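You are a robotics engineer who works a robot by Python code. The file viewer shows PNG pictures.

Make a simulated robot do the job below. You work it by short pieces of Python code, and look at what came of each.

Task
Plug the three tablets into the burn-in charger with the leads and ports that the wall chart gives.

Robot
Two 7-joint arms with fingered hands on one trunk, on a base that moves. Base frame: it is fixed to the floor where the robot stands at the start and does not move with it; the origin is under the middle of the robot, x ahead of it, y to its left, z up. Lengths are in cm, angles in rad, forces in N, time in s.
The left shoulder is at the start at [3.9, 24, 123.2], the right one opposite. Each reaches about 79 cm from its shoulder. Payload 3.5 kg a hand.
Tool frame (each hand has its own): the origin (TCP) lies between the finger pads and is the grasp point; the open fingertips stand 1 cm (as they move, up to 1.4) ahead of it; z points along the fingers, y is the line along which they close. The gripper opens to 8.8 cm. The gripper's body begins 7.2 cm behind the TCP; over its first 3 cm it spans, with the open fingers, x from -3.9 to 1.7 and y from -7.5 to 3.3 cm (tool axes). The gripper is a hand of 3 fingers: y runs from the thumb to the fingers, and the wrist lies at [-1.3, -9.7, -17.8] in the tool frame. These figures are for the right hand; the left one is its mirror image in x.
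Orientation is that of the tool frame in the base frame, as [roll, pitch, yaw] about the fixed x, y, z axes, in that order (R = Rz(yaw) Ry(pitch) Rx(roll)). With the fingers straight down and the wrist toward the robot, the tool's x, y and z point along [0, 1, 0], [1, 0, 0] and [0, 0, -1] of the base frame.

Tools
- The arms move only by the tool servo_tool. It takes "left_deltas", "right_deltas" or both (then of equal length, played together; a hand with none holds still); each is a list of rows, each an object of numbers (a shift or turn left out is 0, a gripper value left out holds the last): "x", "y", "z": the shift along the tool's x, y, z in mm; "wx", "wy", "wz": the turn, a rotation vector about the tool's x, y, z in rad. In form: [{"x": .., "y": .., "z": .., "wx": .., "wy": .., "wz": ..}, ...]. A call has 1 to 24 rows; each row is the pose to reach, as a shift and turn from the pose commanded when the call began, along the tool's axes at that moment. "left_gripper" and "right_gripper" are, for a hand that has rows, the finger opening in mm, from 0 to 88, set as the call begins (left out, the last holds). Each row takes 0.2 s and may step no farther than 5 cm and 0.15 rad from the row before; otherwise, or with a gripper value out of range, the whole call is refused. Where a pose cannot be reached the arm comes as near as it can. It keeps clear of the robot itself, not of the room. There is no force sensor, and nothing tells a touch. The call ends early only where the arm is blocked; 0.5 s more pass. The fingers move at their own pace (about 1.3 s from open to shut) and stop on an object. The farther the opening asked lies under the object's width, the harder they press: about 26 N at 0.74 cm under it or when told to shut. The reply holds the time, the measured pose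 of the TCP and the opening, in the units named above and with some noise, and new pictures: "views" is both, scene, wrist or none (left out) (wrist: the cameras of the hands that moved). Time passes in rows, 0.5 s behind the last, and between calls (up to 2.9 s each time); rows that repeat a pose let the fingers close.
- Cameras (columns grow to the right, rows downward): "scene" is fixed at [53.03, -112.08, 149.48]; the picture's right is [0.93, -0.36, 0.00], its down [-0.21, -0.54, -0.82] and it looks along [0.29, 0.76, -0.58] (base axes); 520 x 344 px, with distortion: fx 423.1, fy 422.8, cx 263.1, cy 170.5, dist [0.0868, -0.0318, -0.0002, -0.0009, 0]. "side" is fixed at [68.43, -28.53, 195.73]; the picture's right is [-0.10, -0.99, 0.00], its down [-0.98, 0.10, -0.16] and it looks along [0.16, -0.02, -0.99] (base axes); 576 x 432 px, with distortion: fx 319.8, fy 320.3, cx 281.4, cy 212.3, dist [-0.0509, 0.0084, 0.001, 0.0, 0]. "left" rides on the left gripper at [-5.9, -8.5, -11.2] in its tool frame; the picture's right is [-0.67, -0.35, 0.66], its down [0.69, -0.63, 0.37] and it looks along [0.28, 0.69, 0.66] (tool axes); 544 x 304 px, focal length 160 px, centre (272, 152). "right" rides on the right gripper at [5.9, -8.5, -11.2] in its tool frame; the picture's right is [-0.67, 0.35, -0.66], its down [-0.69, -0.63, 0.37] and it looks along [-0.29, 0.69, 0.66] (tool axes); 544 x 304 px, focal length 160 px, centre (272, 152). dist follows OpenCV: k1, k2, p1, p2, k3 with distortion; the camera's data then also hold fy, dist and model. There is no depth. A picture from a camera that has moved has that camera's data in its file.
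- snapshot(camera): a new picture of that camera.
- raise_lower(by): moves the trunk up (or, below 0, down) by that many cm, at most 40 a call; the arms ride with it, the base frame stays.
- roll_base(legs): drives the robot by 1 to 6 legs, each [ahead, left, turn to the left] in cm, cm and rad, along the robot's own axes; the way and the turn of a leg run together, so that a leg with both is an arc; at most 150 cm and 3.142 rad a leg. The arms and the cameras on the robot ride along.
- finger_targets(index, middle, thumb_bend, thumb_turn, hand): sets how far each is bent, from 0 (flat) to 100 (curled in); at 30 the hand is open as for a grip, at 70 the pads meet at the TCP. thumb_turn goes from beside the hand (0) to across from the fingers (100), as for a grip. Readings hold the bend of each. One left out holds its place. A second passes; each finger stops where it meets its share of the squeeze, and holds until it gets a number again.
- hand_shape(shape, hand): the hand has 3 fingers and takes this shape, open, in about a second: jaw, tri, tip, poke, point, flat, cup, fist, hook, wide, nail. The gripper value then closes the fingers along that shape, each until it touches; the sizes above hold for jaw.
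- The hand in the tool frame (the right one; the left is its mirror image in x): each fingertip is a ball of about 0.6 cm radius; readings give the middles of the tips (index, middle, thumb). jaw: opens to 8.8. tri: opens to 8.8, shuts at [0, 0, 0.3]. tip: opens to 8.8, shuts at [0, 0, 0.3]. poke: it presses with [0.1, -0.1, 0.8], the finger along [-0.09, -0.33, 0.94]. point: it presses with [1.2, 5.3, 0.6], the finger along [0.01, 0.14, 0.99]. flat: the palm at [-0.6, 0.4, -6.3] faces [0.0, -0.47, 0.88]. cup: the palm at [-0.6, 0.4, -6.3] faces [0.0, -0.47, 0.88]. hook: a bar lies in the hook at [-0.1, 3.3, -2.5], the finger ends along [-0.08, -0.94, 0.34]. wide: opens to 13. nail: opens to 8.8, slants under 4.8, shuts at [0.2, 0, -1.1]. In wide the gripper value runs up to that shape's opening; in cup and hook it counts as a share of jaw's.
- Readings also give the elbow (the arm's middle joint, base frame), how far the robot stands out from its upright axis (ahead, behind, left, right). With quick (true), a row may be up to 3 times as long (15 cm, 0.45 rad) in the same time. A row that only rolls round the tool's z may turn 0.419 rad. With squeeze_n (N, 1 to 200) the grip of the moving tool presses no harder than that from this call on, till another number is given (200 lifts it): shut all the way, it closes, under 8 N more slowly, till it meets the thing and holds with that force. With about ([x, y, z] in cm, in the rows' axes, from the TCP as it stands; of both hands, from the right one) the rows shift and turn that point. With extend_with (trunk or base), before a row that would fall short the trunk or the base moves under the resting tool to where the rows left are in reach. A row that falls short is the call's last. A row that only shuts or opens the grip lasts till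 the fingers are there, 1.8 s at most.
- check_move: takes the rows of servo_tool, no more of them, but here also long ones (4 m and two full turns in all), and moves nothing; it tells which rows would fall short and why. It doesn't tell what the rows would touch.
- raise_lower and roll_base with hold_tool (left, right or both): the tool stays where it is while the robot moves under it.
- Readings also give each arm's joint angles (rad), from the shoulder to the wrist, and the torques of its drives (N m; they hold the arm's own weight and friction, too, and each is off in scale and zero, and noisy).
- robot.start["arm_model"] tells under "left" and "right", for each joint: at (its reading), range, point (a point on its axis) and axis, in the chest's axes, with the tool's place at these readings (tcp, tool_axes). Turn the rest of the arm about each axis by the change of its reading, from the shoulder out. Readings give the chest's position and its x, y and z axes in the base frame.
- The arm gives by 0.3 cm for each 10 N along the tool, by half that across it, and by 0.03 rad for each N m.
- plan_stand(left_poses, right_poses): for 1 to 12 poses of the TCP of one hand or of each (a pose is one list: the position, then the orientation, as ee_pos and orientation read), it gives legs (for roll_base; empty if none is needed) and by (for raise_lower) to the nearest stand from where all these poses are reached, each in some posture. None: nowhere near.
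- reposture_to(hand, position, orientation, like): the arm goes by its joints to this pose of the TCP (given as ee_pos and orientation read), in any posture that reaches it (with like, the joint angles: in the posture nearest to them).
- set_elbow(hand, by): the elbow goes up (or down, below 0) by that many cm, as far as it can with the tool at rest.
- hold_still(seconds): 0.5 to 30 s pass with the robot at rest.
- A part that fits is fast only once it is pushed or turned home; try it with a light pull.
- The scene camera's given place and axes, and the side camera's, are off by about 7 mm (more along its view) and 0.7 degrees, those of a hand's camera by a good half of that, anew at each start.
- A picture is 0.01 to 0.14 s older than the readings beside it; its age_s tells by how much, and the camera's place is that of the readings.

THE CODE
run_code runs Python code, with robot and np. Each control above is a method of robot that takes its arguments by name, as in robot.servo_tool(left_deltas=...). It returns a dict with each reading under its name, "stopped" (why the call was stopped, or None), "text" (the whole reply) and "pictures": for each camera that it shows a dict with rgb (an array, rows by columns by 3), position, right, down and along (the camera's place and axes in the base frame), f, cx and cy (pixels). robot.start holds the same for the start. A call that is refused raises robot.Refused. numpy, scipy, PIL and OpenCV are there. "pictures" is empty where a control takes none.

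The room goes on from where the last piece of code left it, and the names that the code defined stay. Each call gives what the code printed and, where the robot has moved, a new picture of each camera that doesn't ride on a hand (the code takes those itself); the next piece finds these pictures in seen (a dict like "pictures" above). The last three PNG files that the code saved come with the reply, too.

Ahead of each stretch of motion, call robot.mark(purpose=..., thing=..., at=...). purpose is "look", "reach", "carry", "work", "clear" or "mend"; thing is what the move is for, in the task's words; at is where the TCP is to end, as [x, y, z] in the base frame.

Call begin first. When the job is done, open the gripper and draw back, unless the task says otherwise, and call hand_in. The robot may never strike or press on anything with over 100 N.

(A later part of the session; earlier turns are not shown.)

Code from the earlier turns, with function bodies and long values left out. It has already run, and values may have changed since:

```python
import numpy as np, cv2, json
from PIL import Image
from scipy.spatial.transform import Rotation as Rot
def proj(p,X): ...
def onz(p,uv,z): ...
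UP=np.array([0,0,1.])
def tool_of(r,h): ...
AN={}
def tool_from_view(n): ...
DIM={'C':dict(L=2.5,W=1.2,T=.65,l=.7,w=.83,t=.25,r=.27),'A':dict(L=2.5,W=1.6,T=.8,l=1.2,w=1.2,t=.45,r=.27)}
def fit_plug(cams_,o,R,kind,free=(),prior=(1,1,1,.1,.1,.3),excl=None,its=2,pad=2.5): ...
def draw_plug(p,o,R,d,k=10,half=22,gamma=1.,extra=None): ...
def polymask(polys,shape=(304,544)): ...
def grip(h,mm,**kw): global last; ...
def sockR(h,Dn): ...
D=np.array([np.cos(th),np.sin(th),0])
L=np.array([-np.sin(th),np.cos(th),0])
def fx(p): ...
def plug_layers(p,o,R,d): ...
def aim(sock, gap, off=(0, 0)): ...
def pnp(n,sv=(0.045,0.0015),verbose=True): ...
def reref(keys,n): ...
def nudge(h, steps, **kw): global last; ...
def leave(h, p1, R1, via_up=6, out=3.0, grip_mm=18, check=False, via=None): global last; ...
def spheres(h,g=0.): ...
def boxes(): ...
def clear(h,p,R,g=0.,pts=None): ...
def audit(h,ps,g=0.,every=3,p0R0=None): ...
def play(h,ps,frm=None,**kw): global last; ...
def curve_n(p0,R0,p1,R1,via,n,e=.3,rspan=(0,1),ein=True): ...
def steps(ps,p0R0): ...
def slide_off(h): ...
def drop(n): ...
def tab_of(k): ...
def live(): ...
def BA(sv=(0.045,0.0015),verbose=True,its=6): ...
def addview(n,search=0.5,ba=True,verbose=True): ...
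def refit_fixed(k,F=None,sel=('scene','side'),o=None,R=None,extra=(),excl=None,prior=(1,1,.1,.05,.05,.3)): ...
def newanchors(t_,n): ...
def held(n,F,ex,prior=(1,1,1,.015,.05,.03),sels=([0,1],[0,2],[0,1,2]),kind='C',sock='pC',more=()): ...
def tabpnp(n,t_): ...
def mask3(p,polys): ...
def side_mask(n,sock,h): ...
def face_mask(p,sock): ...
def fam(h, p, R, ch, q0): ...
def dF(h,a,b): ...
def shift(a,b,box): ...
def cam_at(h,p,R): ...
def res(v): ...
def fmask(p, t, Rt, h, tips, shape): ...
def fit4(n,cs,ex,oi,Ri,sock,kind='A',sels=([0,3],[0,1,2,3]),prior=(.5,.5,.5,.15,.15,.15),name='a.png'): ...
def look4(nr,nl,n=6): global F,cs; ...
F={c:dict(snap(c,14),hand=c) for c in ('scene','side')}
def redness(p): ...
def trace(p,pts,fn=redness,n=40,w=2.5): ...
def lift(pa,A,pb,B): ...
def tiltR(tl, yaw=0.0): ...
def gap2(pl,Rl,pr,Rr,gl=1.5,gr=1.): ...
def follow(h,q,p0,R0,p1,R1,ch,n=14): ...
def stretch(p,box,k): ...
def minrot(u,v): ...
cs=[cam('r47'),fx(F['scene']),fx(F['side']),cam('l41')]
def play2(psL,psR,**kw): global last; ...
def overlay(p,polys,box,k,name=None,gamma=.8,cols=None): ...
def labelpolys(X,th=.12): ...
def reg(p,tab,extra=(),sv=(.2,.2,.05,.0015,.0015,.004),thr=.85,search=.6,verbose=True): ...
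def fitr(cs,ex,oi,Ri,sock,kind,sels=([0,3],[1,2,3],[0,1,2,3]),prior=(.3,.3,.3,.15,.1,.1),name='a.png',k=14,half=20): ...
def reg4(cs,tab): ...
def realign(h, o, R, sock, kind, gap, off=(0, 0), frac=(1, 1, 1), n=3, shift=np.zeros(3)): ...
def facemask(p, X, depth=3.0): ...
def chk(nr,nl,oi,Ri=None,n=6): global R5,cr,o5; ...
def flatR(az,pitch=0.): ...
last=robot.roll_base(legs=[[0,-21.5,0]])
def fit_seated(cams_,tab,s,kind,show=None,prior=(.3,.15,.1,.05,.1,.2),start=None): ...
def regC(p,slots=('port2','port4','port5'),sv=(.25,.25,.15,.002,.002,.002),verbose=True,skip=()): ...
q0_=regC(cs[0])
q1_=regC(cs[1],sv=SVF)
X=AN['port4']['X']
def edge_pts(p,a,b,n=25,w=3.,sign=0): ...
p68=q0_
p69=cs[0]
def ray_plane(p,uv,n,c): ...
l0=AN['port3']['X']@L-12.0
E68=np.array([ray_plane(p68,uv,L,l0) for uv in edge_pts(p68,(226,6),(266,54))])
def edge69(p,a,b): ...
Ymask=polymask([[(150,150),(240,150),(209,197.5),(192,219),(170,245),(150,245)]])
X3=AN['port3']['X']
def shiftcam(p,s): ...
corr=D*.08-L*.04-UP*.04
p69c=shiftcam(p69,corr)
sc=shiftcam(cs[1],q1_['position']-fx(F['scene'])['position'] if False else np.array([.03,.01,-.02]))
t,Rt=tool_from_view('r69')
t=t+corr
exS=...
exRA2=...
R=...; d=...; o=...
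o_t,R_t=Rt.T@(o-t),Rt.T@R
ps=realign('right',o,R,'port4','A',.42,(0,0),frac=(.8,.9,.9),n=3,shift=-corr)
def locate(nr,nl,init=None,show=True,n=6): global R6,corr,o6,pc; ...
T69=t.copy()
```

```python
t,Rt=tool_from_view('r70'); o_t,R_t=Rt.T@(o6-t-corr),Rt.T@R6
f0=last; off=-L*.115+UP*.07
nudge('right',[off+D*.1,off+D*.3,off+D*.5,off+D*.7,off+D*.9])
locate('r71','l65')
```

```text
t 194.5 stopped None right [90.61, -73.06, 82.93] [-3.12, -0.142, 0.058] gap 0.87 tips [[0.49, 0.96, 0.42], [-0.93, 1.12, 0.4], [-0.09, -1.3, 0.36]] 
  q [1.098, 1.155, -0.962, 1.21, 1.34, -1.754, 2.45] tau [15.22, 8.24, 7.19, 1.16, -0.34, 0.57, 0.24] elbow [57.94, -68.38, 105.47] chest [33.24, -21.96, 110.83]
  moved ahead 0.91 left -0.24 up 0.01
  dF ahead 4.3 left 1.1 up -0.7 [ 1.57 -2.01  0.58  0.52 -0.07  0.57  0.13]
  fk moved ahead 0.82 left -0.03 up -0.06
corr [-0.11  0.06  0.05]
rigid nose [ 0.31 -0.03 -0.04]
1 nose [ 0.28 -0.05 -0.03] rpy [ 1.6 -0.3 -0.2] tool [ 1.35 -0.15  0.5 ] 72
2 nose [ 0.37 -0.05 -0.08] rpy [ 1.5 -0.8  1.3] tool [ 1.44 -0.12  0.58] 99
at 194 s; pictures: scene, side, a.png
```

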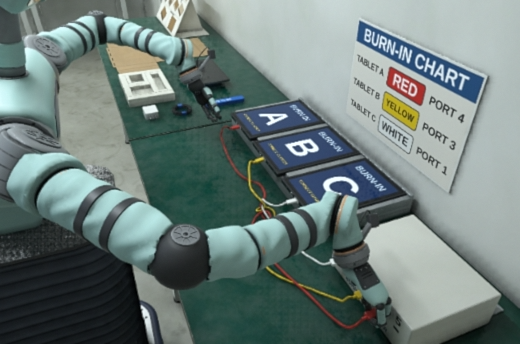

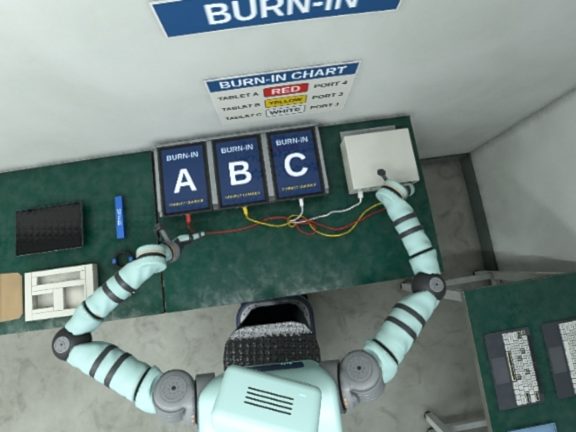

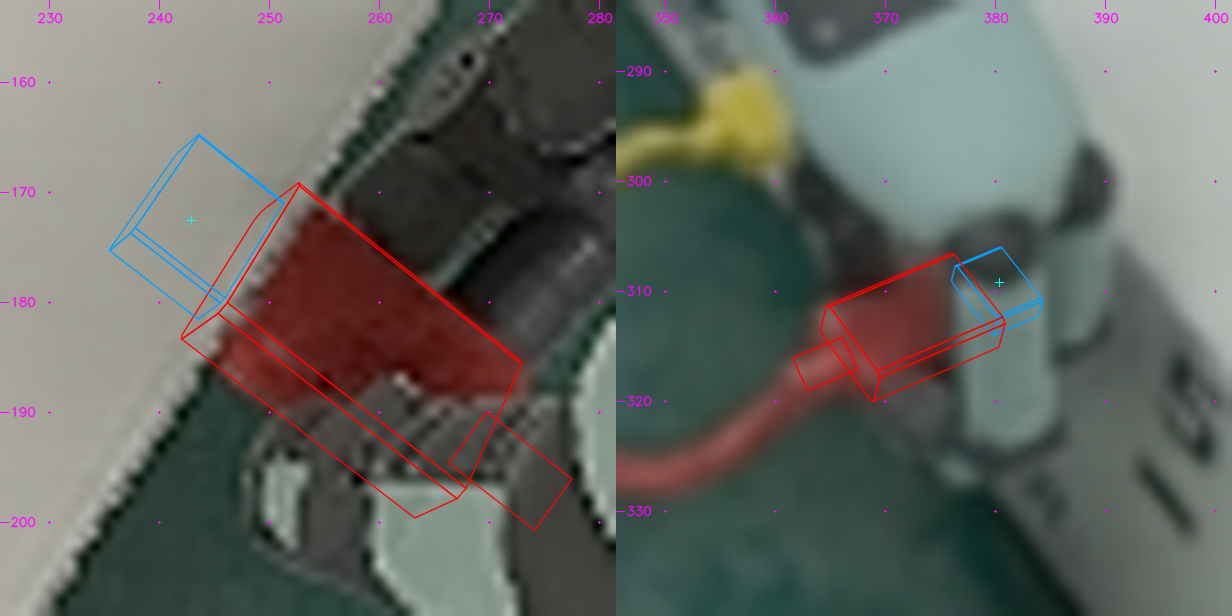

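```python
nudge('right',[D*.05,D*.25,D*.45,D*.6],right_gripper=0,squeeze_n=200)
print(dF('right',f0,last))
locate('r72','l66')
pr,Rr=tool_of(last,'right'); print(clear('right',pr,Rr,1.3))
```

```text
t 195.8 stopped None right [90.99, -73.09, 83.08] [-3.122, -0.14, 0.058] gap 0.71 tips [[0.41, 0.85, 0.23], [-0.99, 1.15, 0.33], [-0.36, -1.26, 0.32]] 
  q [1.11, 1.136, -0.962, 1.171, 1.332, -1.747, 2.429] tau [18.09, 7.48, 7.57, 1.58, -0.64, 1.53, 0.38] elbow [58.19, -67.89, 105.19] chest [33.03, -21.91, 110.91]
  moved ahead 0.38 left -0.04 up 0.15
  dF ahead 6.9 left -0.1 up -0.1 [ 2.87 -0.76  0.38  0.42 -0.3   0.96  0.14]
  fk moved ahead 0.31 left -0.11 up 0.12
[11.2  0.9 -0.7]
corr [ 0.02  0.02 -0.03]
rigid nose [ 0.77 -0.12  0.01]
1 nose [ 0.79 -0.16 -0.11] rpy [ 1.2 -1.2 -1.7] tool [ 1.39 -0.15  0.65] 18
2 nose [ 0.78 -0.11 -0.2 ] rpy [ 0.6 -0.9  0.6] tool [ 1.37 -0.16  0.74] 59
{'tray': (17.1, 15), 'charger': (0.1, 5), 'table': (4.0, 1)}
at 196 s; pictures: scene, side, a.png
```

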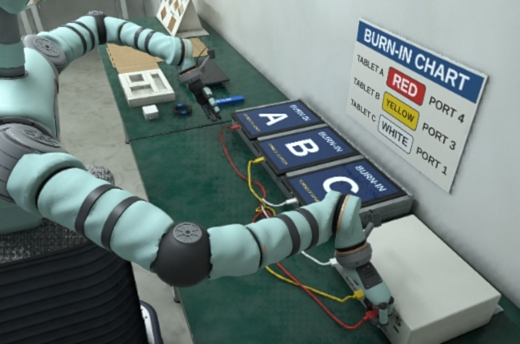

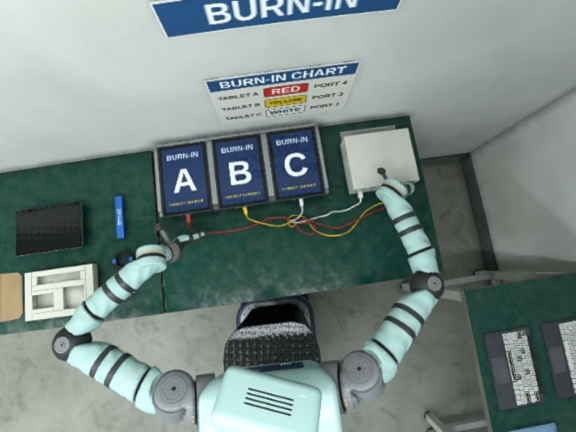

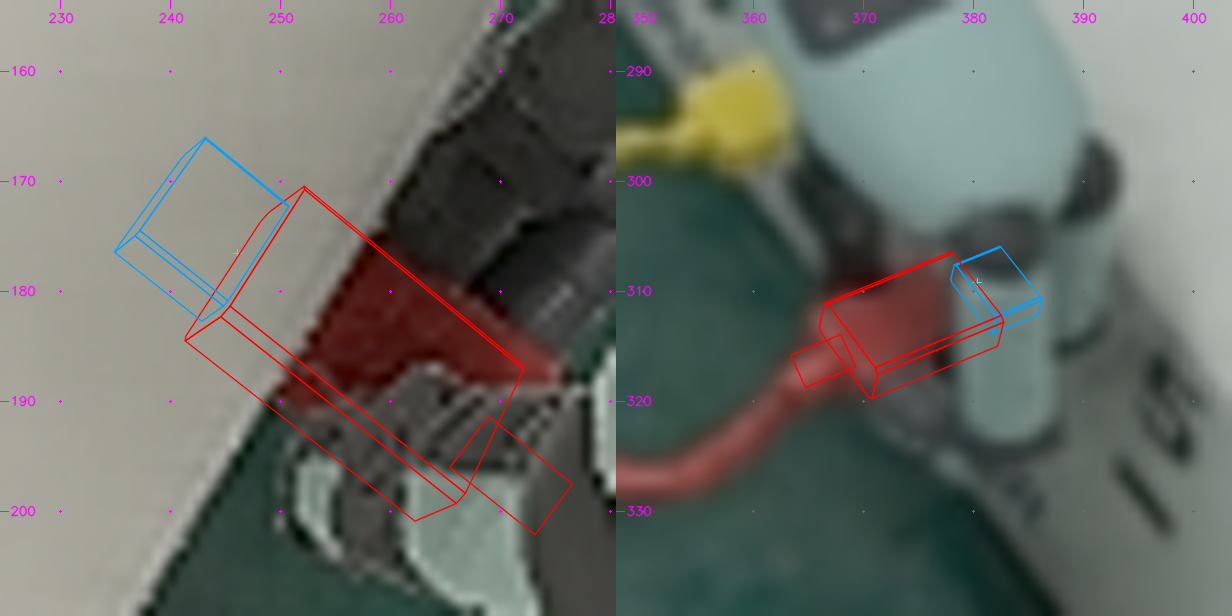

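```python
off=UP*.1+L*.1
nudge('right',[-D*.4,-D*.5+off*.3,-D*1.0+off*.8,-D*1.5+off],right_gripper=23)
exRA3=exRA2
look4('r73','l67',6)
t,Rt=tool_from_view('r73')
oi=X-D*.5; Ri=sockR(None,D)
Image.fromarray(np.hstack([draw_plug(p_,oi,Ri,DIM['A'],10,32,gamma=.7,extra=[tuple(proj(p_,X)[0])]) for p_ in (cs[0],cs[1])])).save('a.png')
d_=t-X; print('tcp',np.array([d_@D,d_@L,d_[2]]).round(2)); tp=t+np.array(last['right_fingertips'])@Rt.T-X; print(np.stack([tp@D,tp@L,tp[:,2]],1).round(2))
```

```text
t 197.1 stopped None right [89.74, -72.96, 83.16] [-3.122, -0.142, 0.058] gap 2.22 tips [[0.52, 1.85, 0.44], [-0.97, 1.78, 0.39], [-0.07, -1.88, 0.27]] 
  q [1.075, 1.189, -0.953, 1.271, 1.353, -1.77, 2.482] tau [14.34, 9.71, 6.62, 0.21, -0.17, 0.01, 0.08] elbow [56.89, -69.03, 106.13] chest [33.24, -21.98, 110.82]
  moved ahead -1.24 left 0.18 up 0.08
  dF ahead -11.0 left -0.6 up 1.2 [-3.75  2.23 -0.95 -1.37  0.47 -1.52 -0.3 ]
  fk moved ahead -1.23 left 0.09 up 0.07
tcp [-2.75 -0.13  0.37]
[[-2.12 -1.96 -0.03]
 [-3.61 -1.92 -0.19]
 [-2.82  1.76  0.13]]
at 197 s; pictures: scene, side, a.png
```

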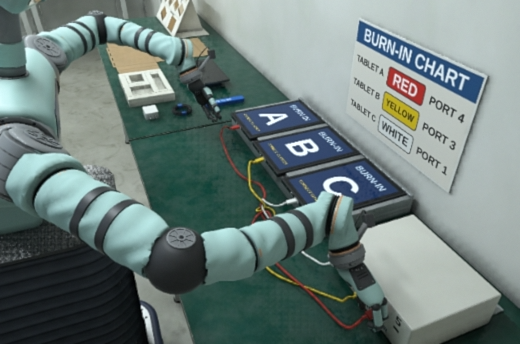

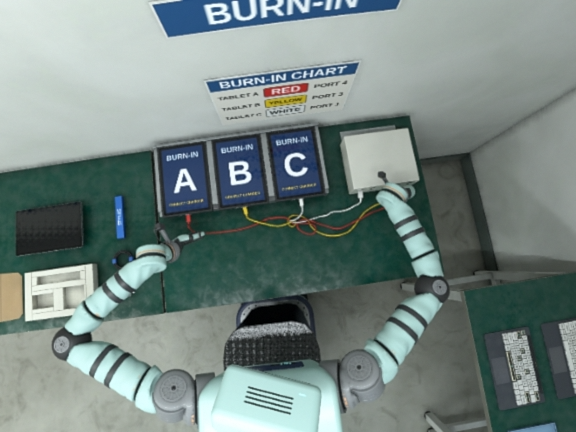

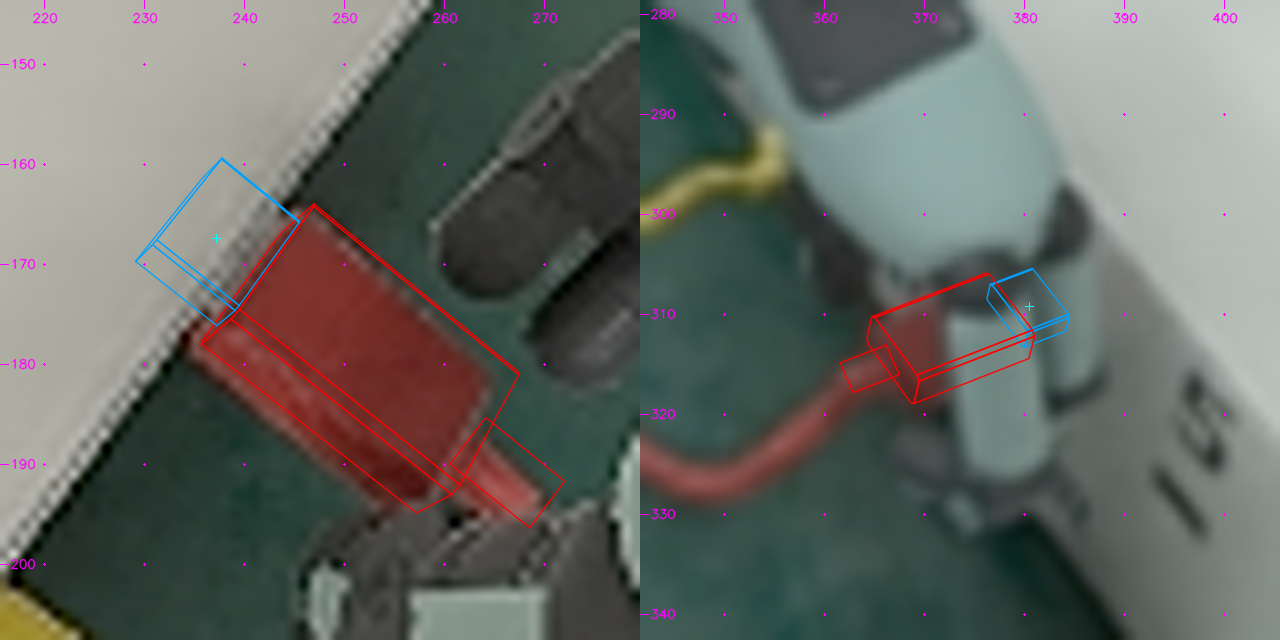

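```python
def camfix(p):
    Pa=AN['port3']['X']-L*12.0; Pa=np.array([Pa[0],Pa[1],86.392])
    e0=proj(p,np.array([Pa+D*6.,Pa+D*1.])); Eu=edge_pts(p,e0[0],e0[1])
    Pf=np.array([X3[0],X3[1],86.2])-D*.1; top=polymask([proj(p,np.array([Pf+L*6,Pf-L*11,Pf-L*11+D*8,Pf+L*6+D*8]))])
    oy,Ry,d,sd,c=fit_plug([p],X3-D*.1,Rot.from_rotvec(UP*.03).as_matrix()@sockR(None,D),'A',free=('W',),prior=(.3,.0005,.3,.0005,.02,.0005),excl=[top],its=3,pad=2.5)
    rear=oy-Ry[:,0]*2.53-X3; dD=-2.62-rear@D; dL=-.10-rear@L
    q=shiftcam(p,D*dD+L*dL); E=np.array([ray_plane(q,uv,L,l0) for uv in Eu]); dz=86.392-E[:,2].mean()
    corr=D*dD+L*(dL+dz*.3)+UP*dz; print('corr',np.array([corr@D,corr@L,corr[2]]).round(2)); return corr,top
corr,top=camfix(cs[0]); pc=shiftcam(cs[0],corr); sc=shiftcam(cs[1],np.array([.03,.01,-.02]))
e1=top|polymask([[(244,197),(256,194),(262,193),(269,195),(275,192),(300,180),(300,215),(243,222)]])
e2=polymask([[(350,280),(400,280),(400,340),(350,340),(366,321),(371,320),(371.5,308),(362,309),(350,300)]],sc['rgb'].shape[:2])
o7,R7,d,sd,c=fit_plug([pc,sc],X-D*.45,sockR(None,D),'A',prior=(.3,.04,.04,.04,.1,.1),excl=[e1,e2],its=4,pad=2.2)
def rel(P,X): d_=np.atleast_2d(P)-X; return np.stack([d_@D,d_@L,d_[:,2]],1).round(2)
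print('front',rel(o7,X),'rear',rel(o7-R7[:,0]*2.53,X),np.degrees(Rot.from_matrix(R7@sockR(None,D).T).as_rotvec()).round(1),sd.round(3))
t,Rt=tool_from_view('r73'); t=t+corr; print(rel(t+np.array(last['right_fingertips'])@Rt.T,X))
Image.fromarray(np.hstack([draw_plug(p_,o7,R7,DIM['A'],10,32,gamma=.7,extra=[tuple(proj(p_,X)[0])]) for p_ in (pc,sc)])).save('a.png')
```

```text
corr [-0.15 -0.04  0.06]
front [[-0.47  0.03 -0.01]] rear [[-2.99  0.03 -0.16]] [-0.5 -3.4  0. ] [0.031 0.038 0.035 0.037 0.018 0.023]
[[-2.28 -1.99  0.03]
 [-3.76 -1.96 -0.13]
 [-2.98  1.72  0.19]]
at 197 s; pictures: a.png
```

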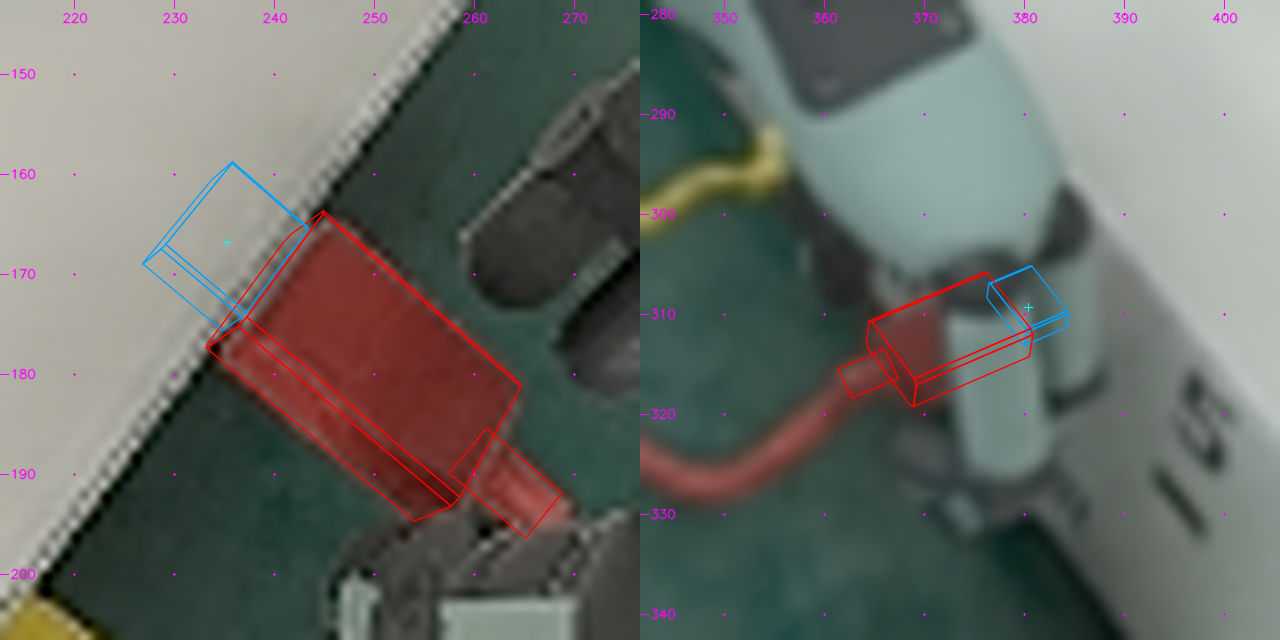

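```python
nudge('right',[D*.33-UP*.1+L*.03])
f0=last
grip('right',0,squeeze_n=200)
print(dF('right',f0,last))
def look_red(nr,nl,oi,n=6):
    global o7,R7,pc,sc
    look4(nr,nl,n); corr,top=camfix(cs[0]); pc=shiftcam(cs[0],corr); sc=shiftcam(cs[1],np.array([.03,.01,-.02]))
    t,Rt=tool_from_view(nr); t=t+corr; print('tips',rel(t+np.array(last['right_fingertips'])@Rt.T,X).tolist())
    Image.fromarray(np.hstack([draw_plug(p_,oi,sockR(None,D),DIM['A'],11,28,gamma=.7,extra=[tuple(proj(p_,X)[0])]) for p_ in (pc,sc)])).save('a.png')
look_red('r74','l68',X-D*.47)
```

```text
t 197.8 stopped None right [90.02, -73.0, 83.13] [-3.12, -0.14, 0.059] gap 2.22 tips [[0.52, 1.85, 0.44], [-0.97, 1.78, 0.39], [-0.06, -1.8, 0.31]] 
  q [1.084, 1.175, -0.955, 1.248, 1.347, -1.766, 2.471] tau [14.19, 9.46, 6.77, 0.29, -0.32, 0.02, 0.07] elbow [57.55, -68.8, 105.52] chest [33.25, -21.97, 110.82]
  moved ahead 0.28 left -0.05 up -0.03
  dF ahead 0.8 left -0.4 up -0.5 [-0.15 -0.25  0.15  0.08 -0.15  0.01 -0.01]
  fk moved ahead 0.39 left 0.04 up -0.06
t 198.9 stopped None right [89.89, -72.99, 83.1] [-3.122, -0.14, 0.058] gap 0.92 tips [[0.49, 1.04, 0.47], [-1.0, 0.99, 0.35], [-0.03, -1.03, 0.18]] 
  q [1.082, 1.175, -0.955, 1.248, 1.347, -1.766, 2.473] tau [14.54, 9.26, 7.05, 1.26, -0.16, 0.37, 0.11] elbow [57.55, -68.8, 105.52] chest [33.22, -22.0, 110.82]
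[0.7 1.3 0.3]
corr [-0.02  0.08 -0.  ]
tips [[-1.97, -1.16, -0.1], [-3.46, -1.15, -0.19], [-2.58, 0.89, 0.15]]
at 199 s; pictures: scene, side, a.png
```

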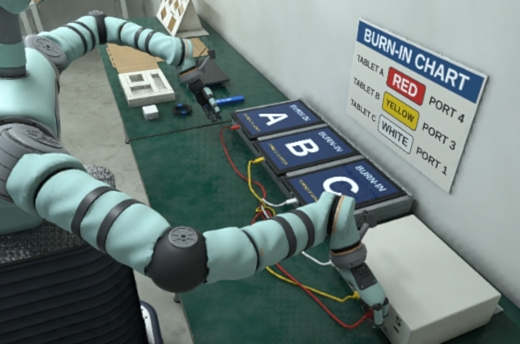

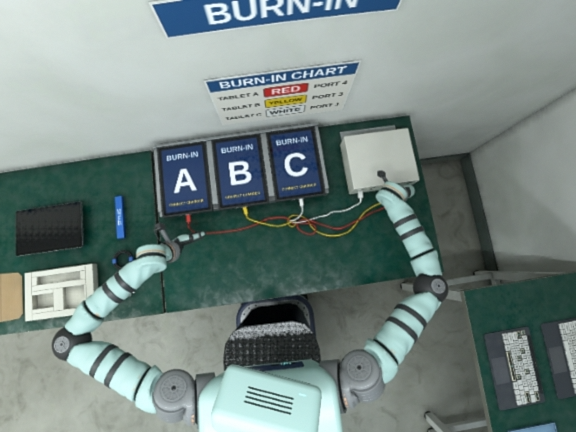

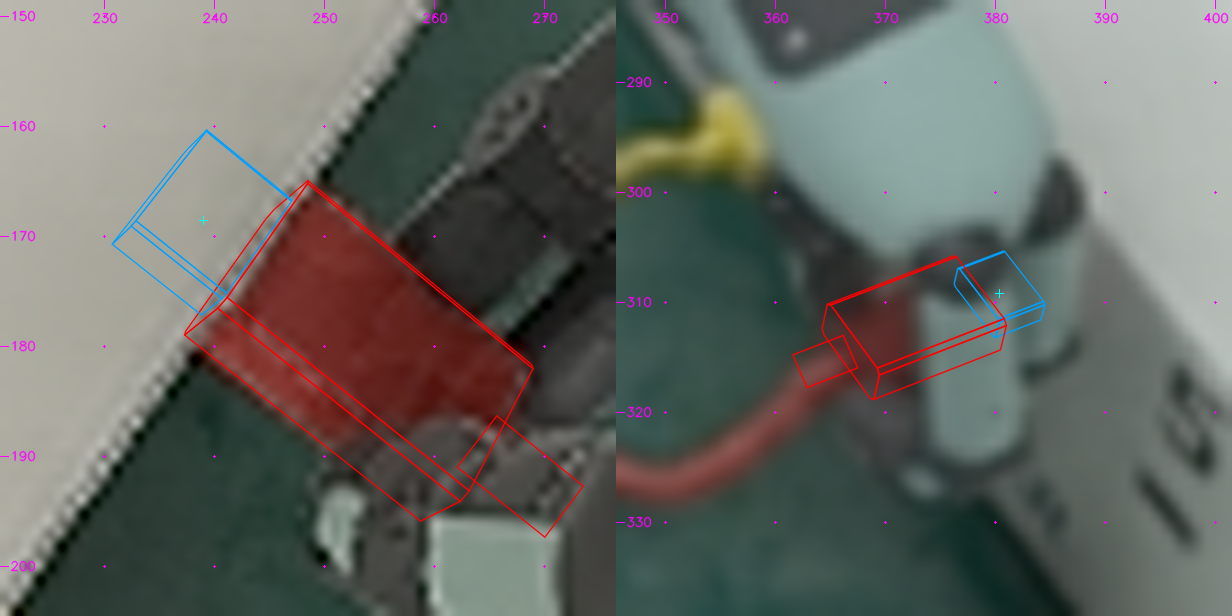

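```python
off=UP*.1
nudge('right',[D*.3+off*.6,D*.6+off,D*.9+off,D*1.15+off,D*1.35+off])
print(dF('right',f0,last))
look_red('r75','l69',X-D*.09)
```

```text
t 200.2 stopped None right [90.45, -73.3, 83.06] [-3.126, -0.132, 0.048] gap 0.52 tips [[0.49, 1.04, 0.47], [-1.0, 1.04, 0.32], [-0.52, -1.01, 0.27]] 
  q [1.108, 1.134, -0.958, 1.168, 1.335, -1.765, 2.435] tau [24.11, 4.29, 11.25, 4.67, -0.84, 3.84, 0.71] elbow [58.24, -67.99, 105.54] chest [32.77, -21.96, 110.76]
  moved ahead 0.55 left -0.33 up -0.04
  dF ahead 23.2 left 3.4 up 1.1 [ 9.57 -4.97  4.2   3.41 -0.68  3.47  0.6 ]
  fk moved ahead 0.49 left -0.29 up 0.02
[24.1  4.5  1.3]
corr [-0.09 -0.03  0.04]
tips [[-1.53, -1.58, -0.05], [-3.03, -1.6, -0.09], [-2.59, 0.46, 0.05]]
at 200 s; pictures: scene, side, a.png
```

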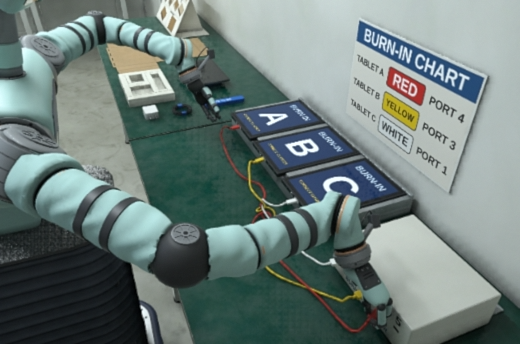

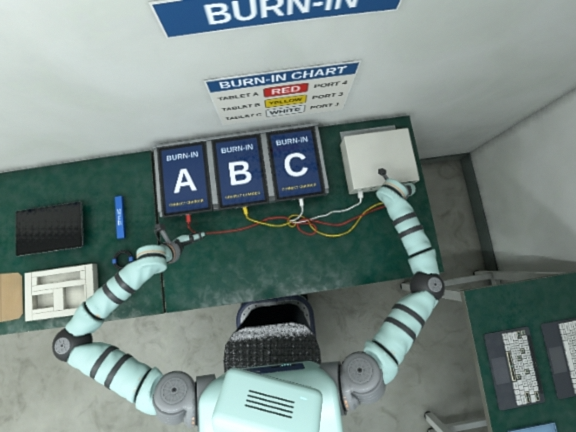

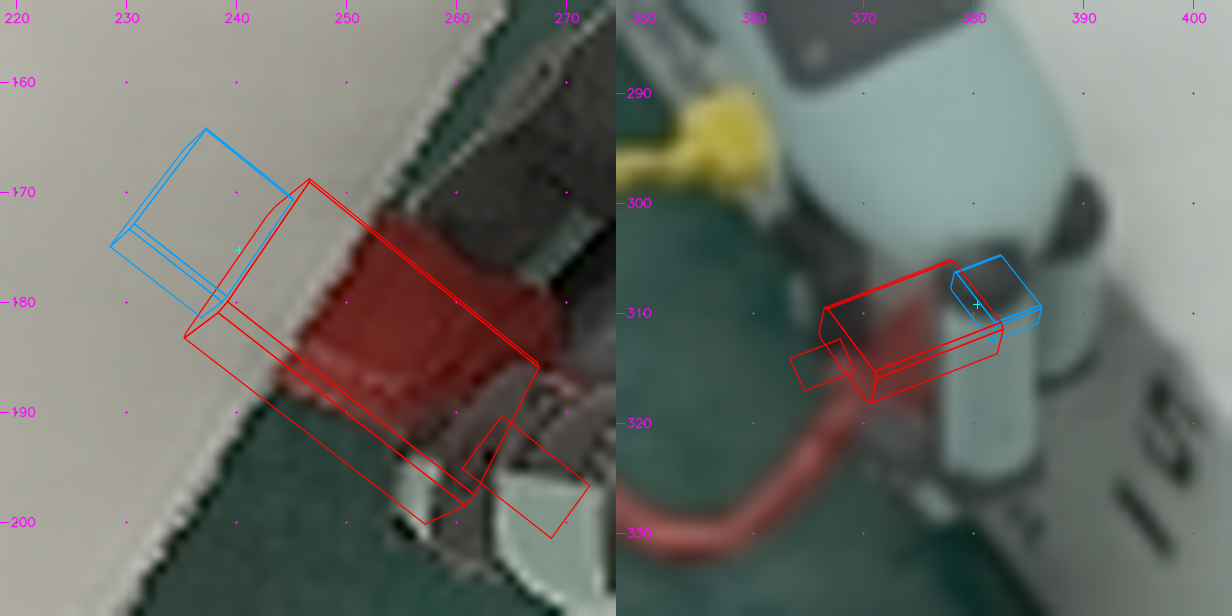

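```python
corr,top=camfix(cs[0])
e1=top|polymask([[(253,195),(257,191),(262,188.5),(267,185.5),(272,186),(300,180),(300,215),(250,222)]])
e2=polymask([[(350,280),(400,280),(400,340),(350,340),(371,321.5),(376,321),(376.5,306),(370,308),(350,300)]],sc['rgb'].shape[:2])
Ri=Rot.from_rotvec(UP*.2).as_matrix()@sockR(None,D)
for cams_,ee in (([pc],[e1]),([pc,sc],[e1,e2])):
    o7,R7,d,sd,c=fit_plug(cams_,X-D*.2-L*.08,Ri,'A',prior=(.3,.03,.1,.1,.15,.05),excl=ee,its=4,pad=2.2)
    print('front',rel(o7,X),'rear',rel(o7-R7[:,0]*2.53,X),np.degrees(Rot.from_matrix(R7@sockR(None,D).T).as_rotvec()).round(1),sd.round(3))
Image.fromarray(np.hstack([draw_plug(p_,o7,R7,DIM['A'],12,26,gamma=.6,extra=[tuple(proj(p_,X)[0])]) for p_ in (pc,sc)])).save('a.png')
```

```text
corr [-0.09 -0.03  0.04]
front [[-0.16 -0.07 -0.  ]] rear [[-2.64 -0.58 -0.01]] [ 1.3 -0.1 11.6] [0.076 0.025 0.053 0.058 0.043 0.042]
front [[-0.23 -0.11 -0.01]] rear [[-2.7  -0.67 -0.16]] [ 1.3 -3.3 12.8] [0.069 0.032 0.053 0.058 0.03  0.035]
at 200 s; pictures: a.png
```

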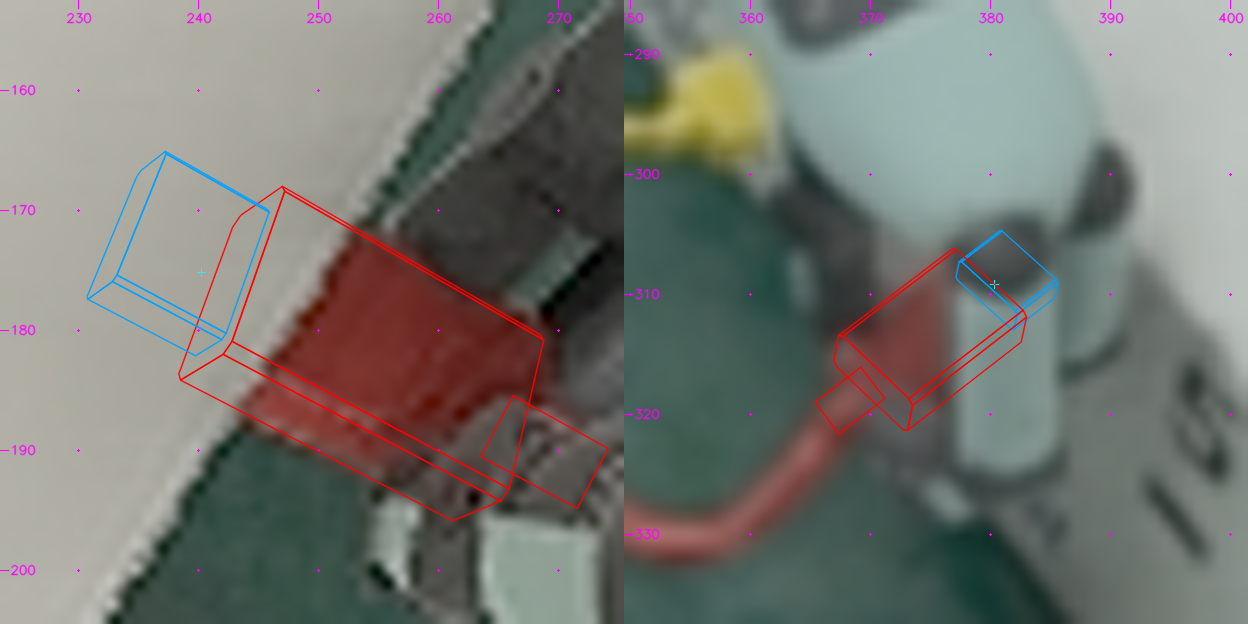

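```python
nudge('right',[L*.2+UP*.02,L*.4+UP*.04+D*.05,L*.58+UP*.05+D*.12])
print(dF('right',f0,last))
look_red('r76','l70',X-D*.09)
```

```text
t 201.1 stopped None right [90.5, -73.01, 83.16] [-3.131, -0.131, 0.043] gap 0.52 tips [[0.46, 1.18, 0.56], [-0.97, 1.2, 0.4], [-0.46, -0.71, 0.16]] 
  q [1.112, 1.129, -0.96, 1.176, 1.335, -1.782, 2.456] tau [26.65, -2.08, 11.65, 7.84, 0.7, 5.11, 0.6] elbow [58.54, -67.95, 105.08] chest [32.91, -22.19, 110.8]
  moved ahead 0.06 left 0.29 up 0.10
  dF ahead 1.4 left 10.1 up 0.0 [ 2.54 -6.37  0.4   3.17  1.54  1.27 -0.11]
  fk moved ahead 0.24 left 0.19 up 0.09
[25.5 14.9  1.4]
corr [-0.08 -0.02 -0.01]
tips [[-1.54, -1.54, -0.11], [-2.97, -1.57, -0.15], [-2.52, 0.34, 0.18]]
at 201 s; pictures: scene, side, a.png
```

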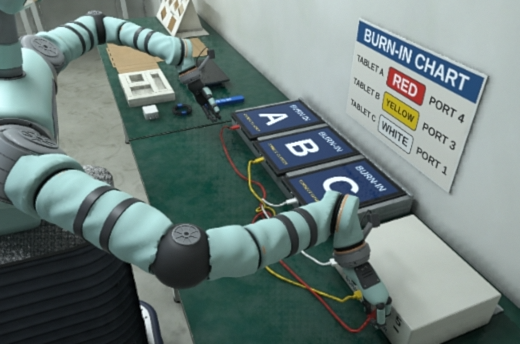

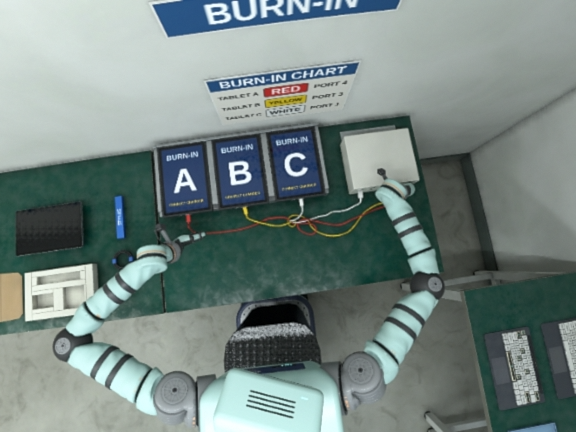

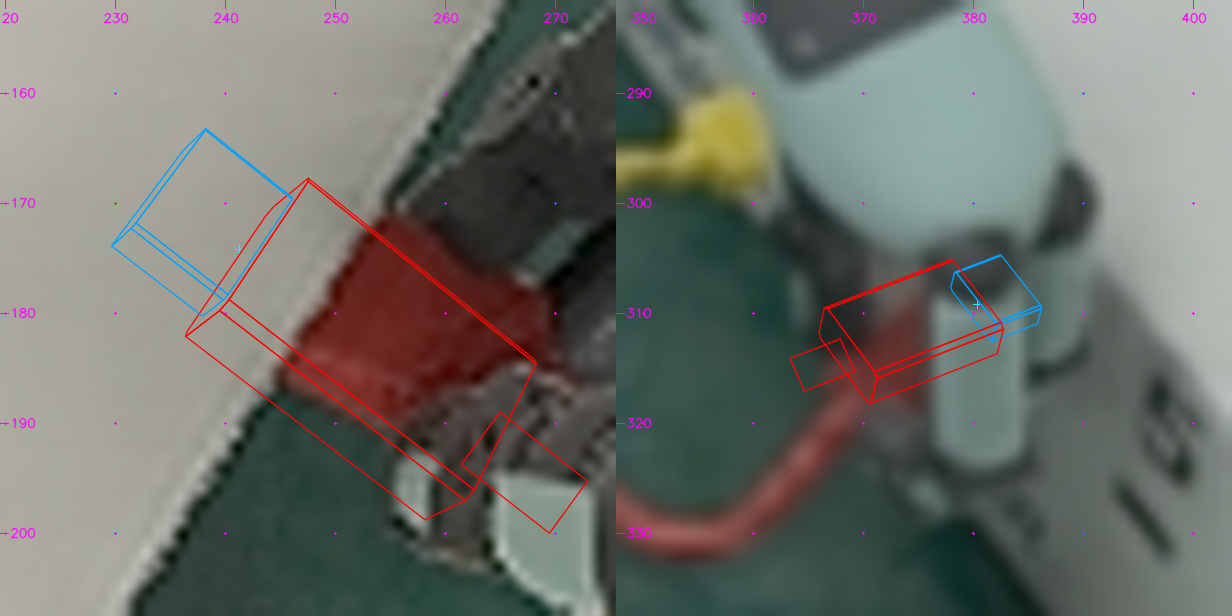

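```python
nudge('right',[-D*.4,-D*.8,-D*1.1])
print(dF('right',f0,last))
look_red('r77','l71',X-D*.09)
def fit_red(oi,yaw,e1,e2=None):
    global o7,R7
    corr,top=camfix(cs[0]); Ri=Rot.from_rotvec(UP*yaw).as_matrix()@sockR(None,D)
    o7,R7,d,sd,c=fit_plug([pc],oi,Ri,'A',prior=(.3,.03,.1,.1,.15,.03),excl=[e1|top],its=4,pad=2.2)
    print('front',rel(o7,X),'rear',rel(o7-R7[:,0]*2.53,X),np.degrees(Rot.from_matrix(R7@sockR(None,D).T).as_rotvec()).round(1),sd.round(3))
    Image.fromarray(np.hstack([draw_plug(p_,o7,R7,DIM['A'],12,26,gamma=.6,extra=[tuple(proj(p_,X)[0])]) for p_ in (pc,sc)])).save('b.png')
fit_red(X-D*.2,.1,polymask([[(250,193),(254,189),(259,186.5),(264,185),(272,186),(300,180),(300,215),(248,222)]]))
```

```text
t 202.0 stopped None right [90.11, -72.58, 83.14] [-3.128, -0.14, 0.048] gap 0.51 tips [[0.45, 1.46, 0.48], [-0.86, 1.14, 0.26], [-0.05, -0.84, 0.22]] 
  q [1.091, 1.159, -0.955, 1.239, 1.344, -1.791, 2.489] tau [17.38, 3.62, 8.44, 4.77, 1.05, 2.4, 0.15] elbow [57.86, -68.55, 105.56] chest [33.14, -22.11, 110.88]
  moved ahead -0.37 left 0.44 up -0.02
  dF ahead -17.7 left -6.0 up -2.6 [-9.27  5.7  -3.21 -3.07  0.35 -2.71 -0.45]
  fk moved ahead -0.48 left 0.39 up 0.06
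[ 7.3  9.8 -1.2]
corr [-0.07 -0.06  0.02]
tips [[-1.84, -1.37, -0.04], [-3.18, -1.07, -0.0], [-2.41, 0.92, 0.17]]
corr [-0.07 -0.06  0.02]
front [[-0.32 -0.03  0.  ]] rear [[-2.85 -0.11 -0.01]] [ 3.4 -0.   1.9] [0.038 0.025 0.041 0.055 0.032 0.027]
at 202 s; pictures: scene, side, a.png, b.png
```

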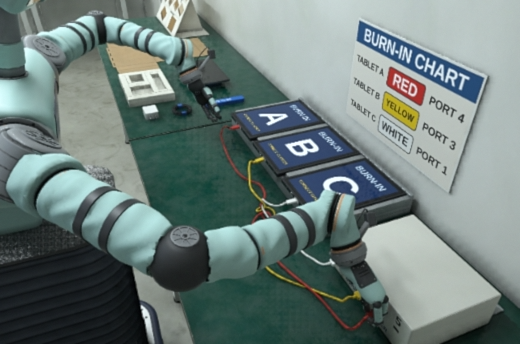

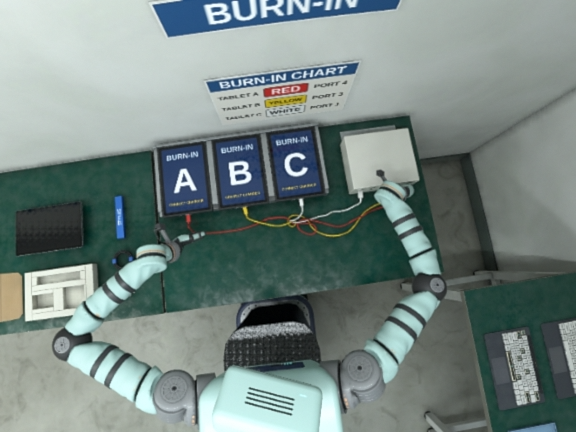

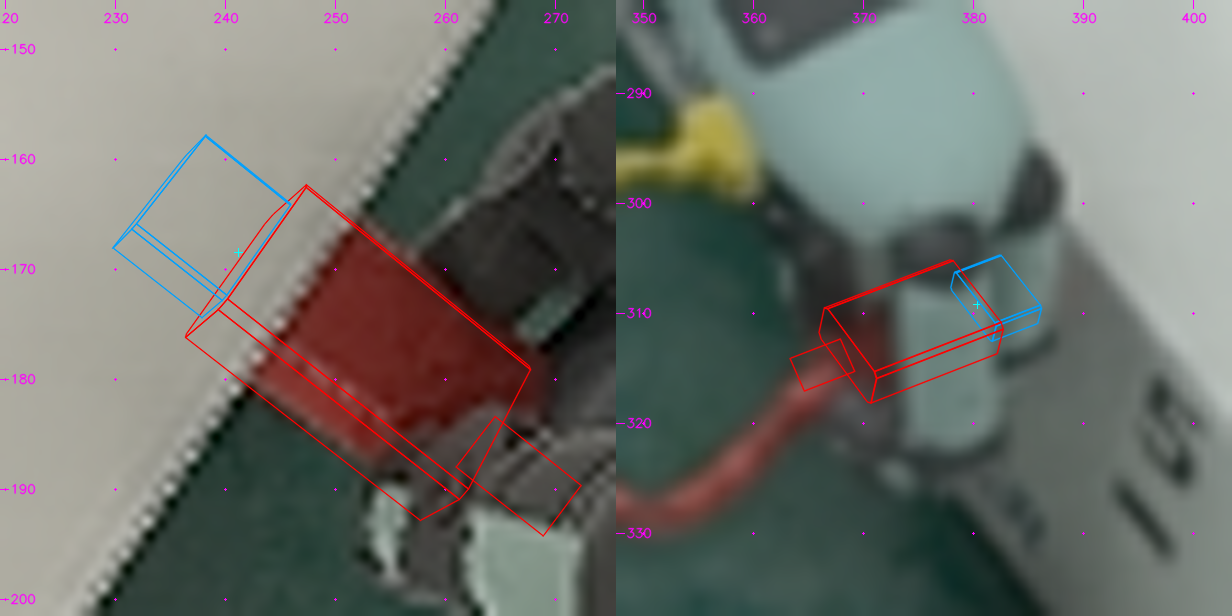

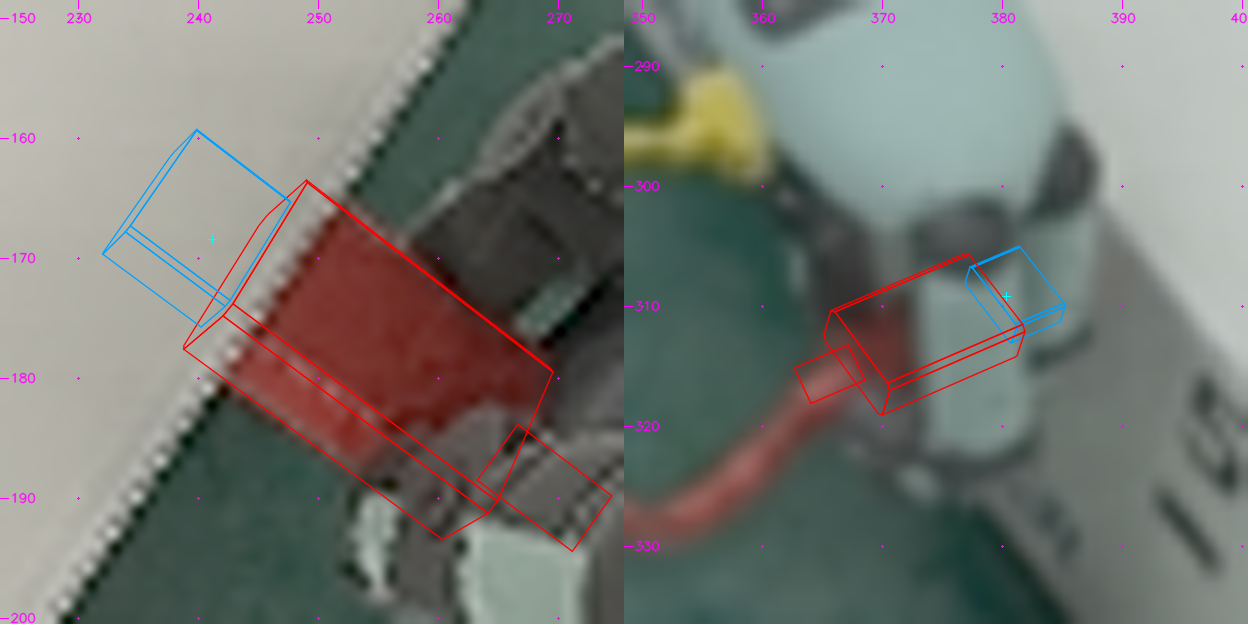

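```python
nudge('right',[D*s_*1.25+L*s_*.25 for s_ in (.25,.5,.7,.87,1.)])
print(dF('right',f0,last))
look_red('r78','l72',X-D*.09)
fit_red(X-D*.12,.05,polymask([[(252,194),(256,190),(261,187.5),(266,185),(272,186),(300,180),(300,215),(248,222)]]))
```

```text
t 203.3 stopped None right [90.57, -72.47, 83.16] [-3.127, -0.13, 0.044] gap 0.48 tips [[0.41, 1.42, 0.51], [-1.0, 1.08, 0.32], [-0.16, -0.89, 0.23]] 
  q [1.115, 1.117, -0.956, 1.169, 1.337, -1.791, 2.461] tau [25.22, 1.18, 11.36, 5.31, -0.48, 4.76, 0.59] elbow [58.53, -67.46, 105.13] chest [32.67, -22.12, 110.79]
  moved ahead 0.46 left 0.09 up 0.02
  dF ahead 21.1 left -2.2 up 0.3 [ 7.84 -2.44  2.92  0.54 -1.53  2.36  0.44]
  fk moved ahead 0.45 left 0.07 up -0.08
[28.8  7.1 -1.1]
corr [ 0.01  0.03 -0.02]
tips [[-1.41, -1.2, -0.04], [-2.83, -0.87, -0.03], [-2.03, 1.11, 0.2]]
corr [ 0.01  0.03 -0.02]
front [[ 0.16  0.02 -0.  ]] rear [[-2.36 -0.03 -0.01]] [ 2.6 -0.   1.1] [0.056 0.025 0.066 0.068 0.044 0.026]
at 203 s; pictures: scene, side, a.png, b.png
```

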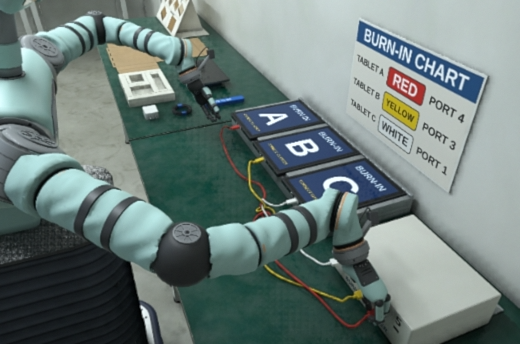

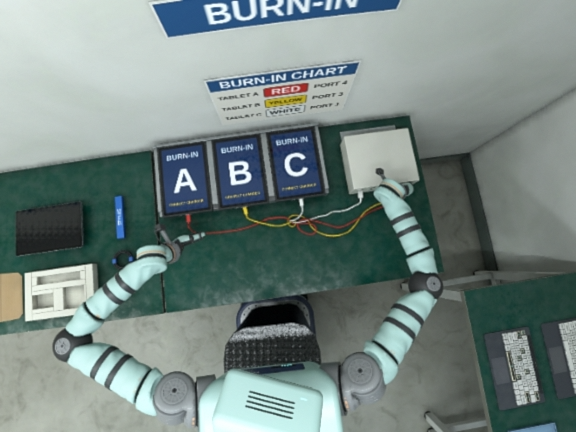

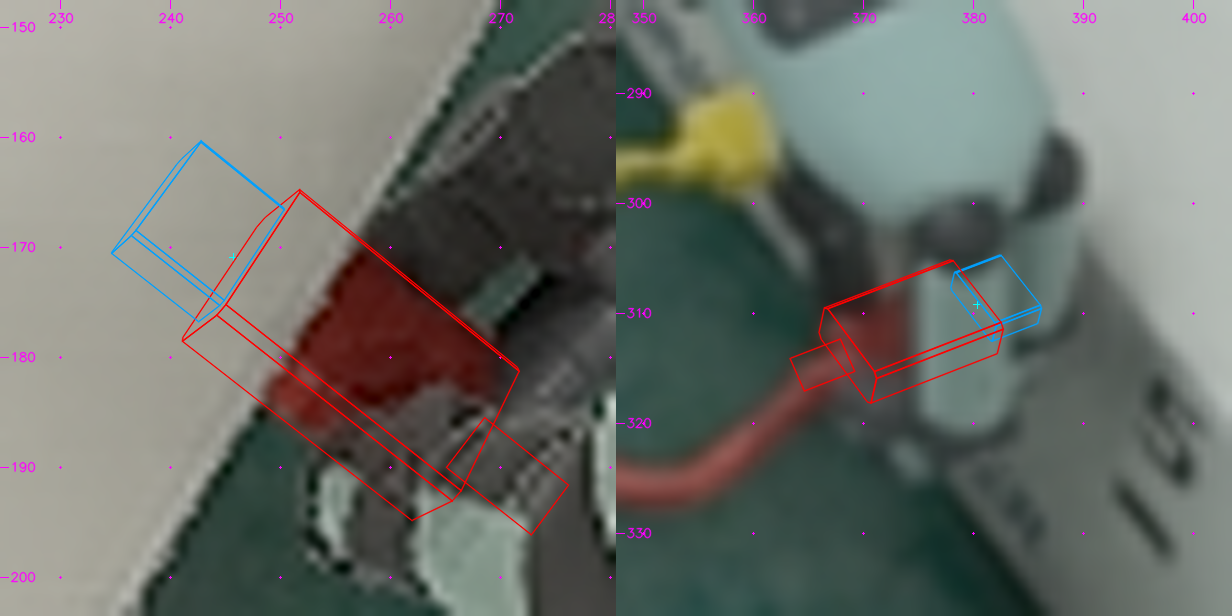

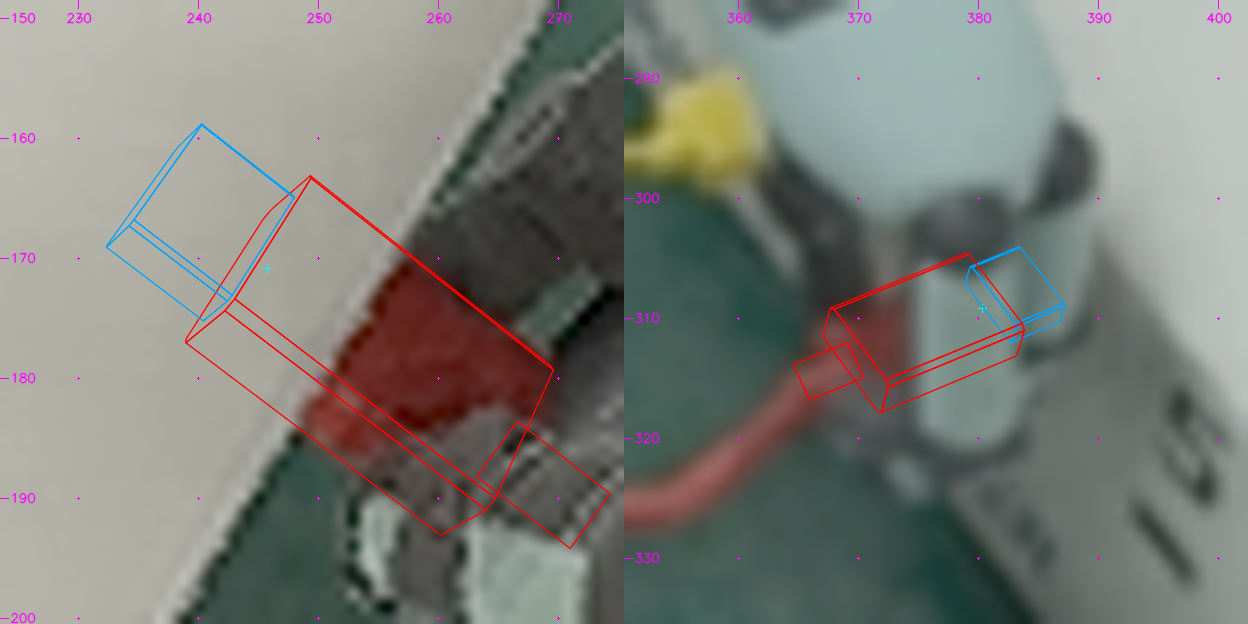

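```python
nudge('right',[-D*.45-L*.1,-D*.9-L*.22,-D*1.3-L*.35,-D*1.6-L*.45,-D*1.8-L*.48])
print(dF('right',f0,last))
look_red('r79','l73',X-D*.09)
fit_red(X-D*.12,.02,polymask([[(250,193),(254,189),(259,186.5),(264,185),(272,186),(300,180),(300,215),(248,222)]]))
```

```text
t 204.6 stopped None right [90.15, -72.44, 83.07] [-3.121, -0.144, 0.057] gap 0.4 tips [[0.61, 1.52, 0.49], [-0.86, 0.8, 0.32], [0.21, -0.73, 0.21]] 
  q [1.077, 1.175, -0.944, 1.265, 1.346, -1.784, 2.494] tau [9.96, 9.98, 5.24, 1.04, 0.8, -0.58, -0.25] elbow [57.77, -68.79, 105.4] chest [33.45, -22.03, 110.81]
  moved ahead -0.42 left 0.05 up -0.09
  dF ahead -37.6 left -5.8 up -0.2 [-15.26   8.8   -6.12  -4.27   1.28  -5.34  -0.84]
  fk moved ahead -0.48 left -0.01 up -0.01
[-9.3  2.4 -1.4]
corr [ 0.02 -0.02  0.  ]
tips [[-1.6, -1.19, -0.06], [-3.1, -0.5, -0.09], [-2.09, 1.05, 0.21]]
corr [ 0.02 -0.02  0.  ]
front [[ 0.01  0.03 -0.  ]] rear [[-2.52  0.17 -0.01]] [ 3.4 -0.1 -3.3] [0.052 0.026 0.061 0.057 0.038 0.027]
at 205 s; pictures: scene, side, a.png, b.png
```

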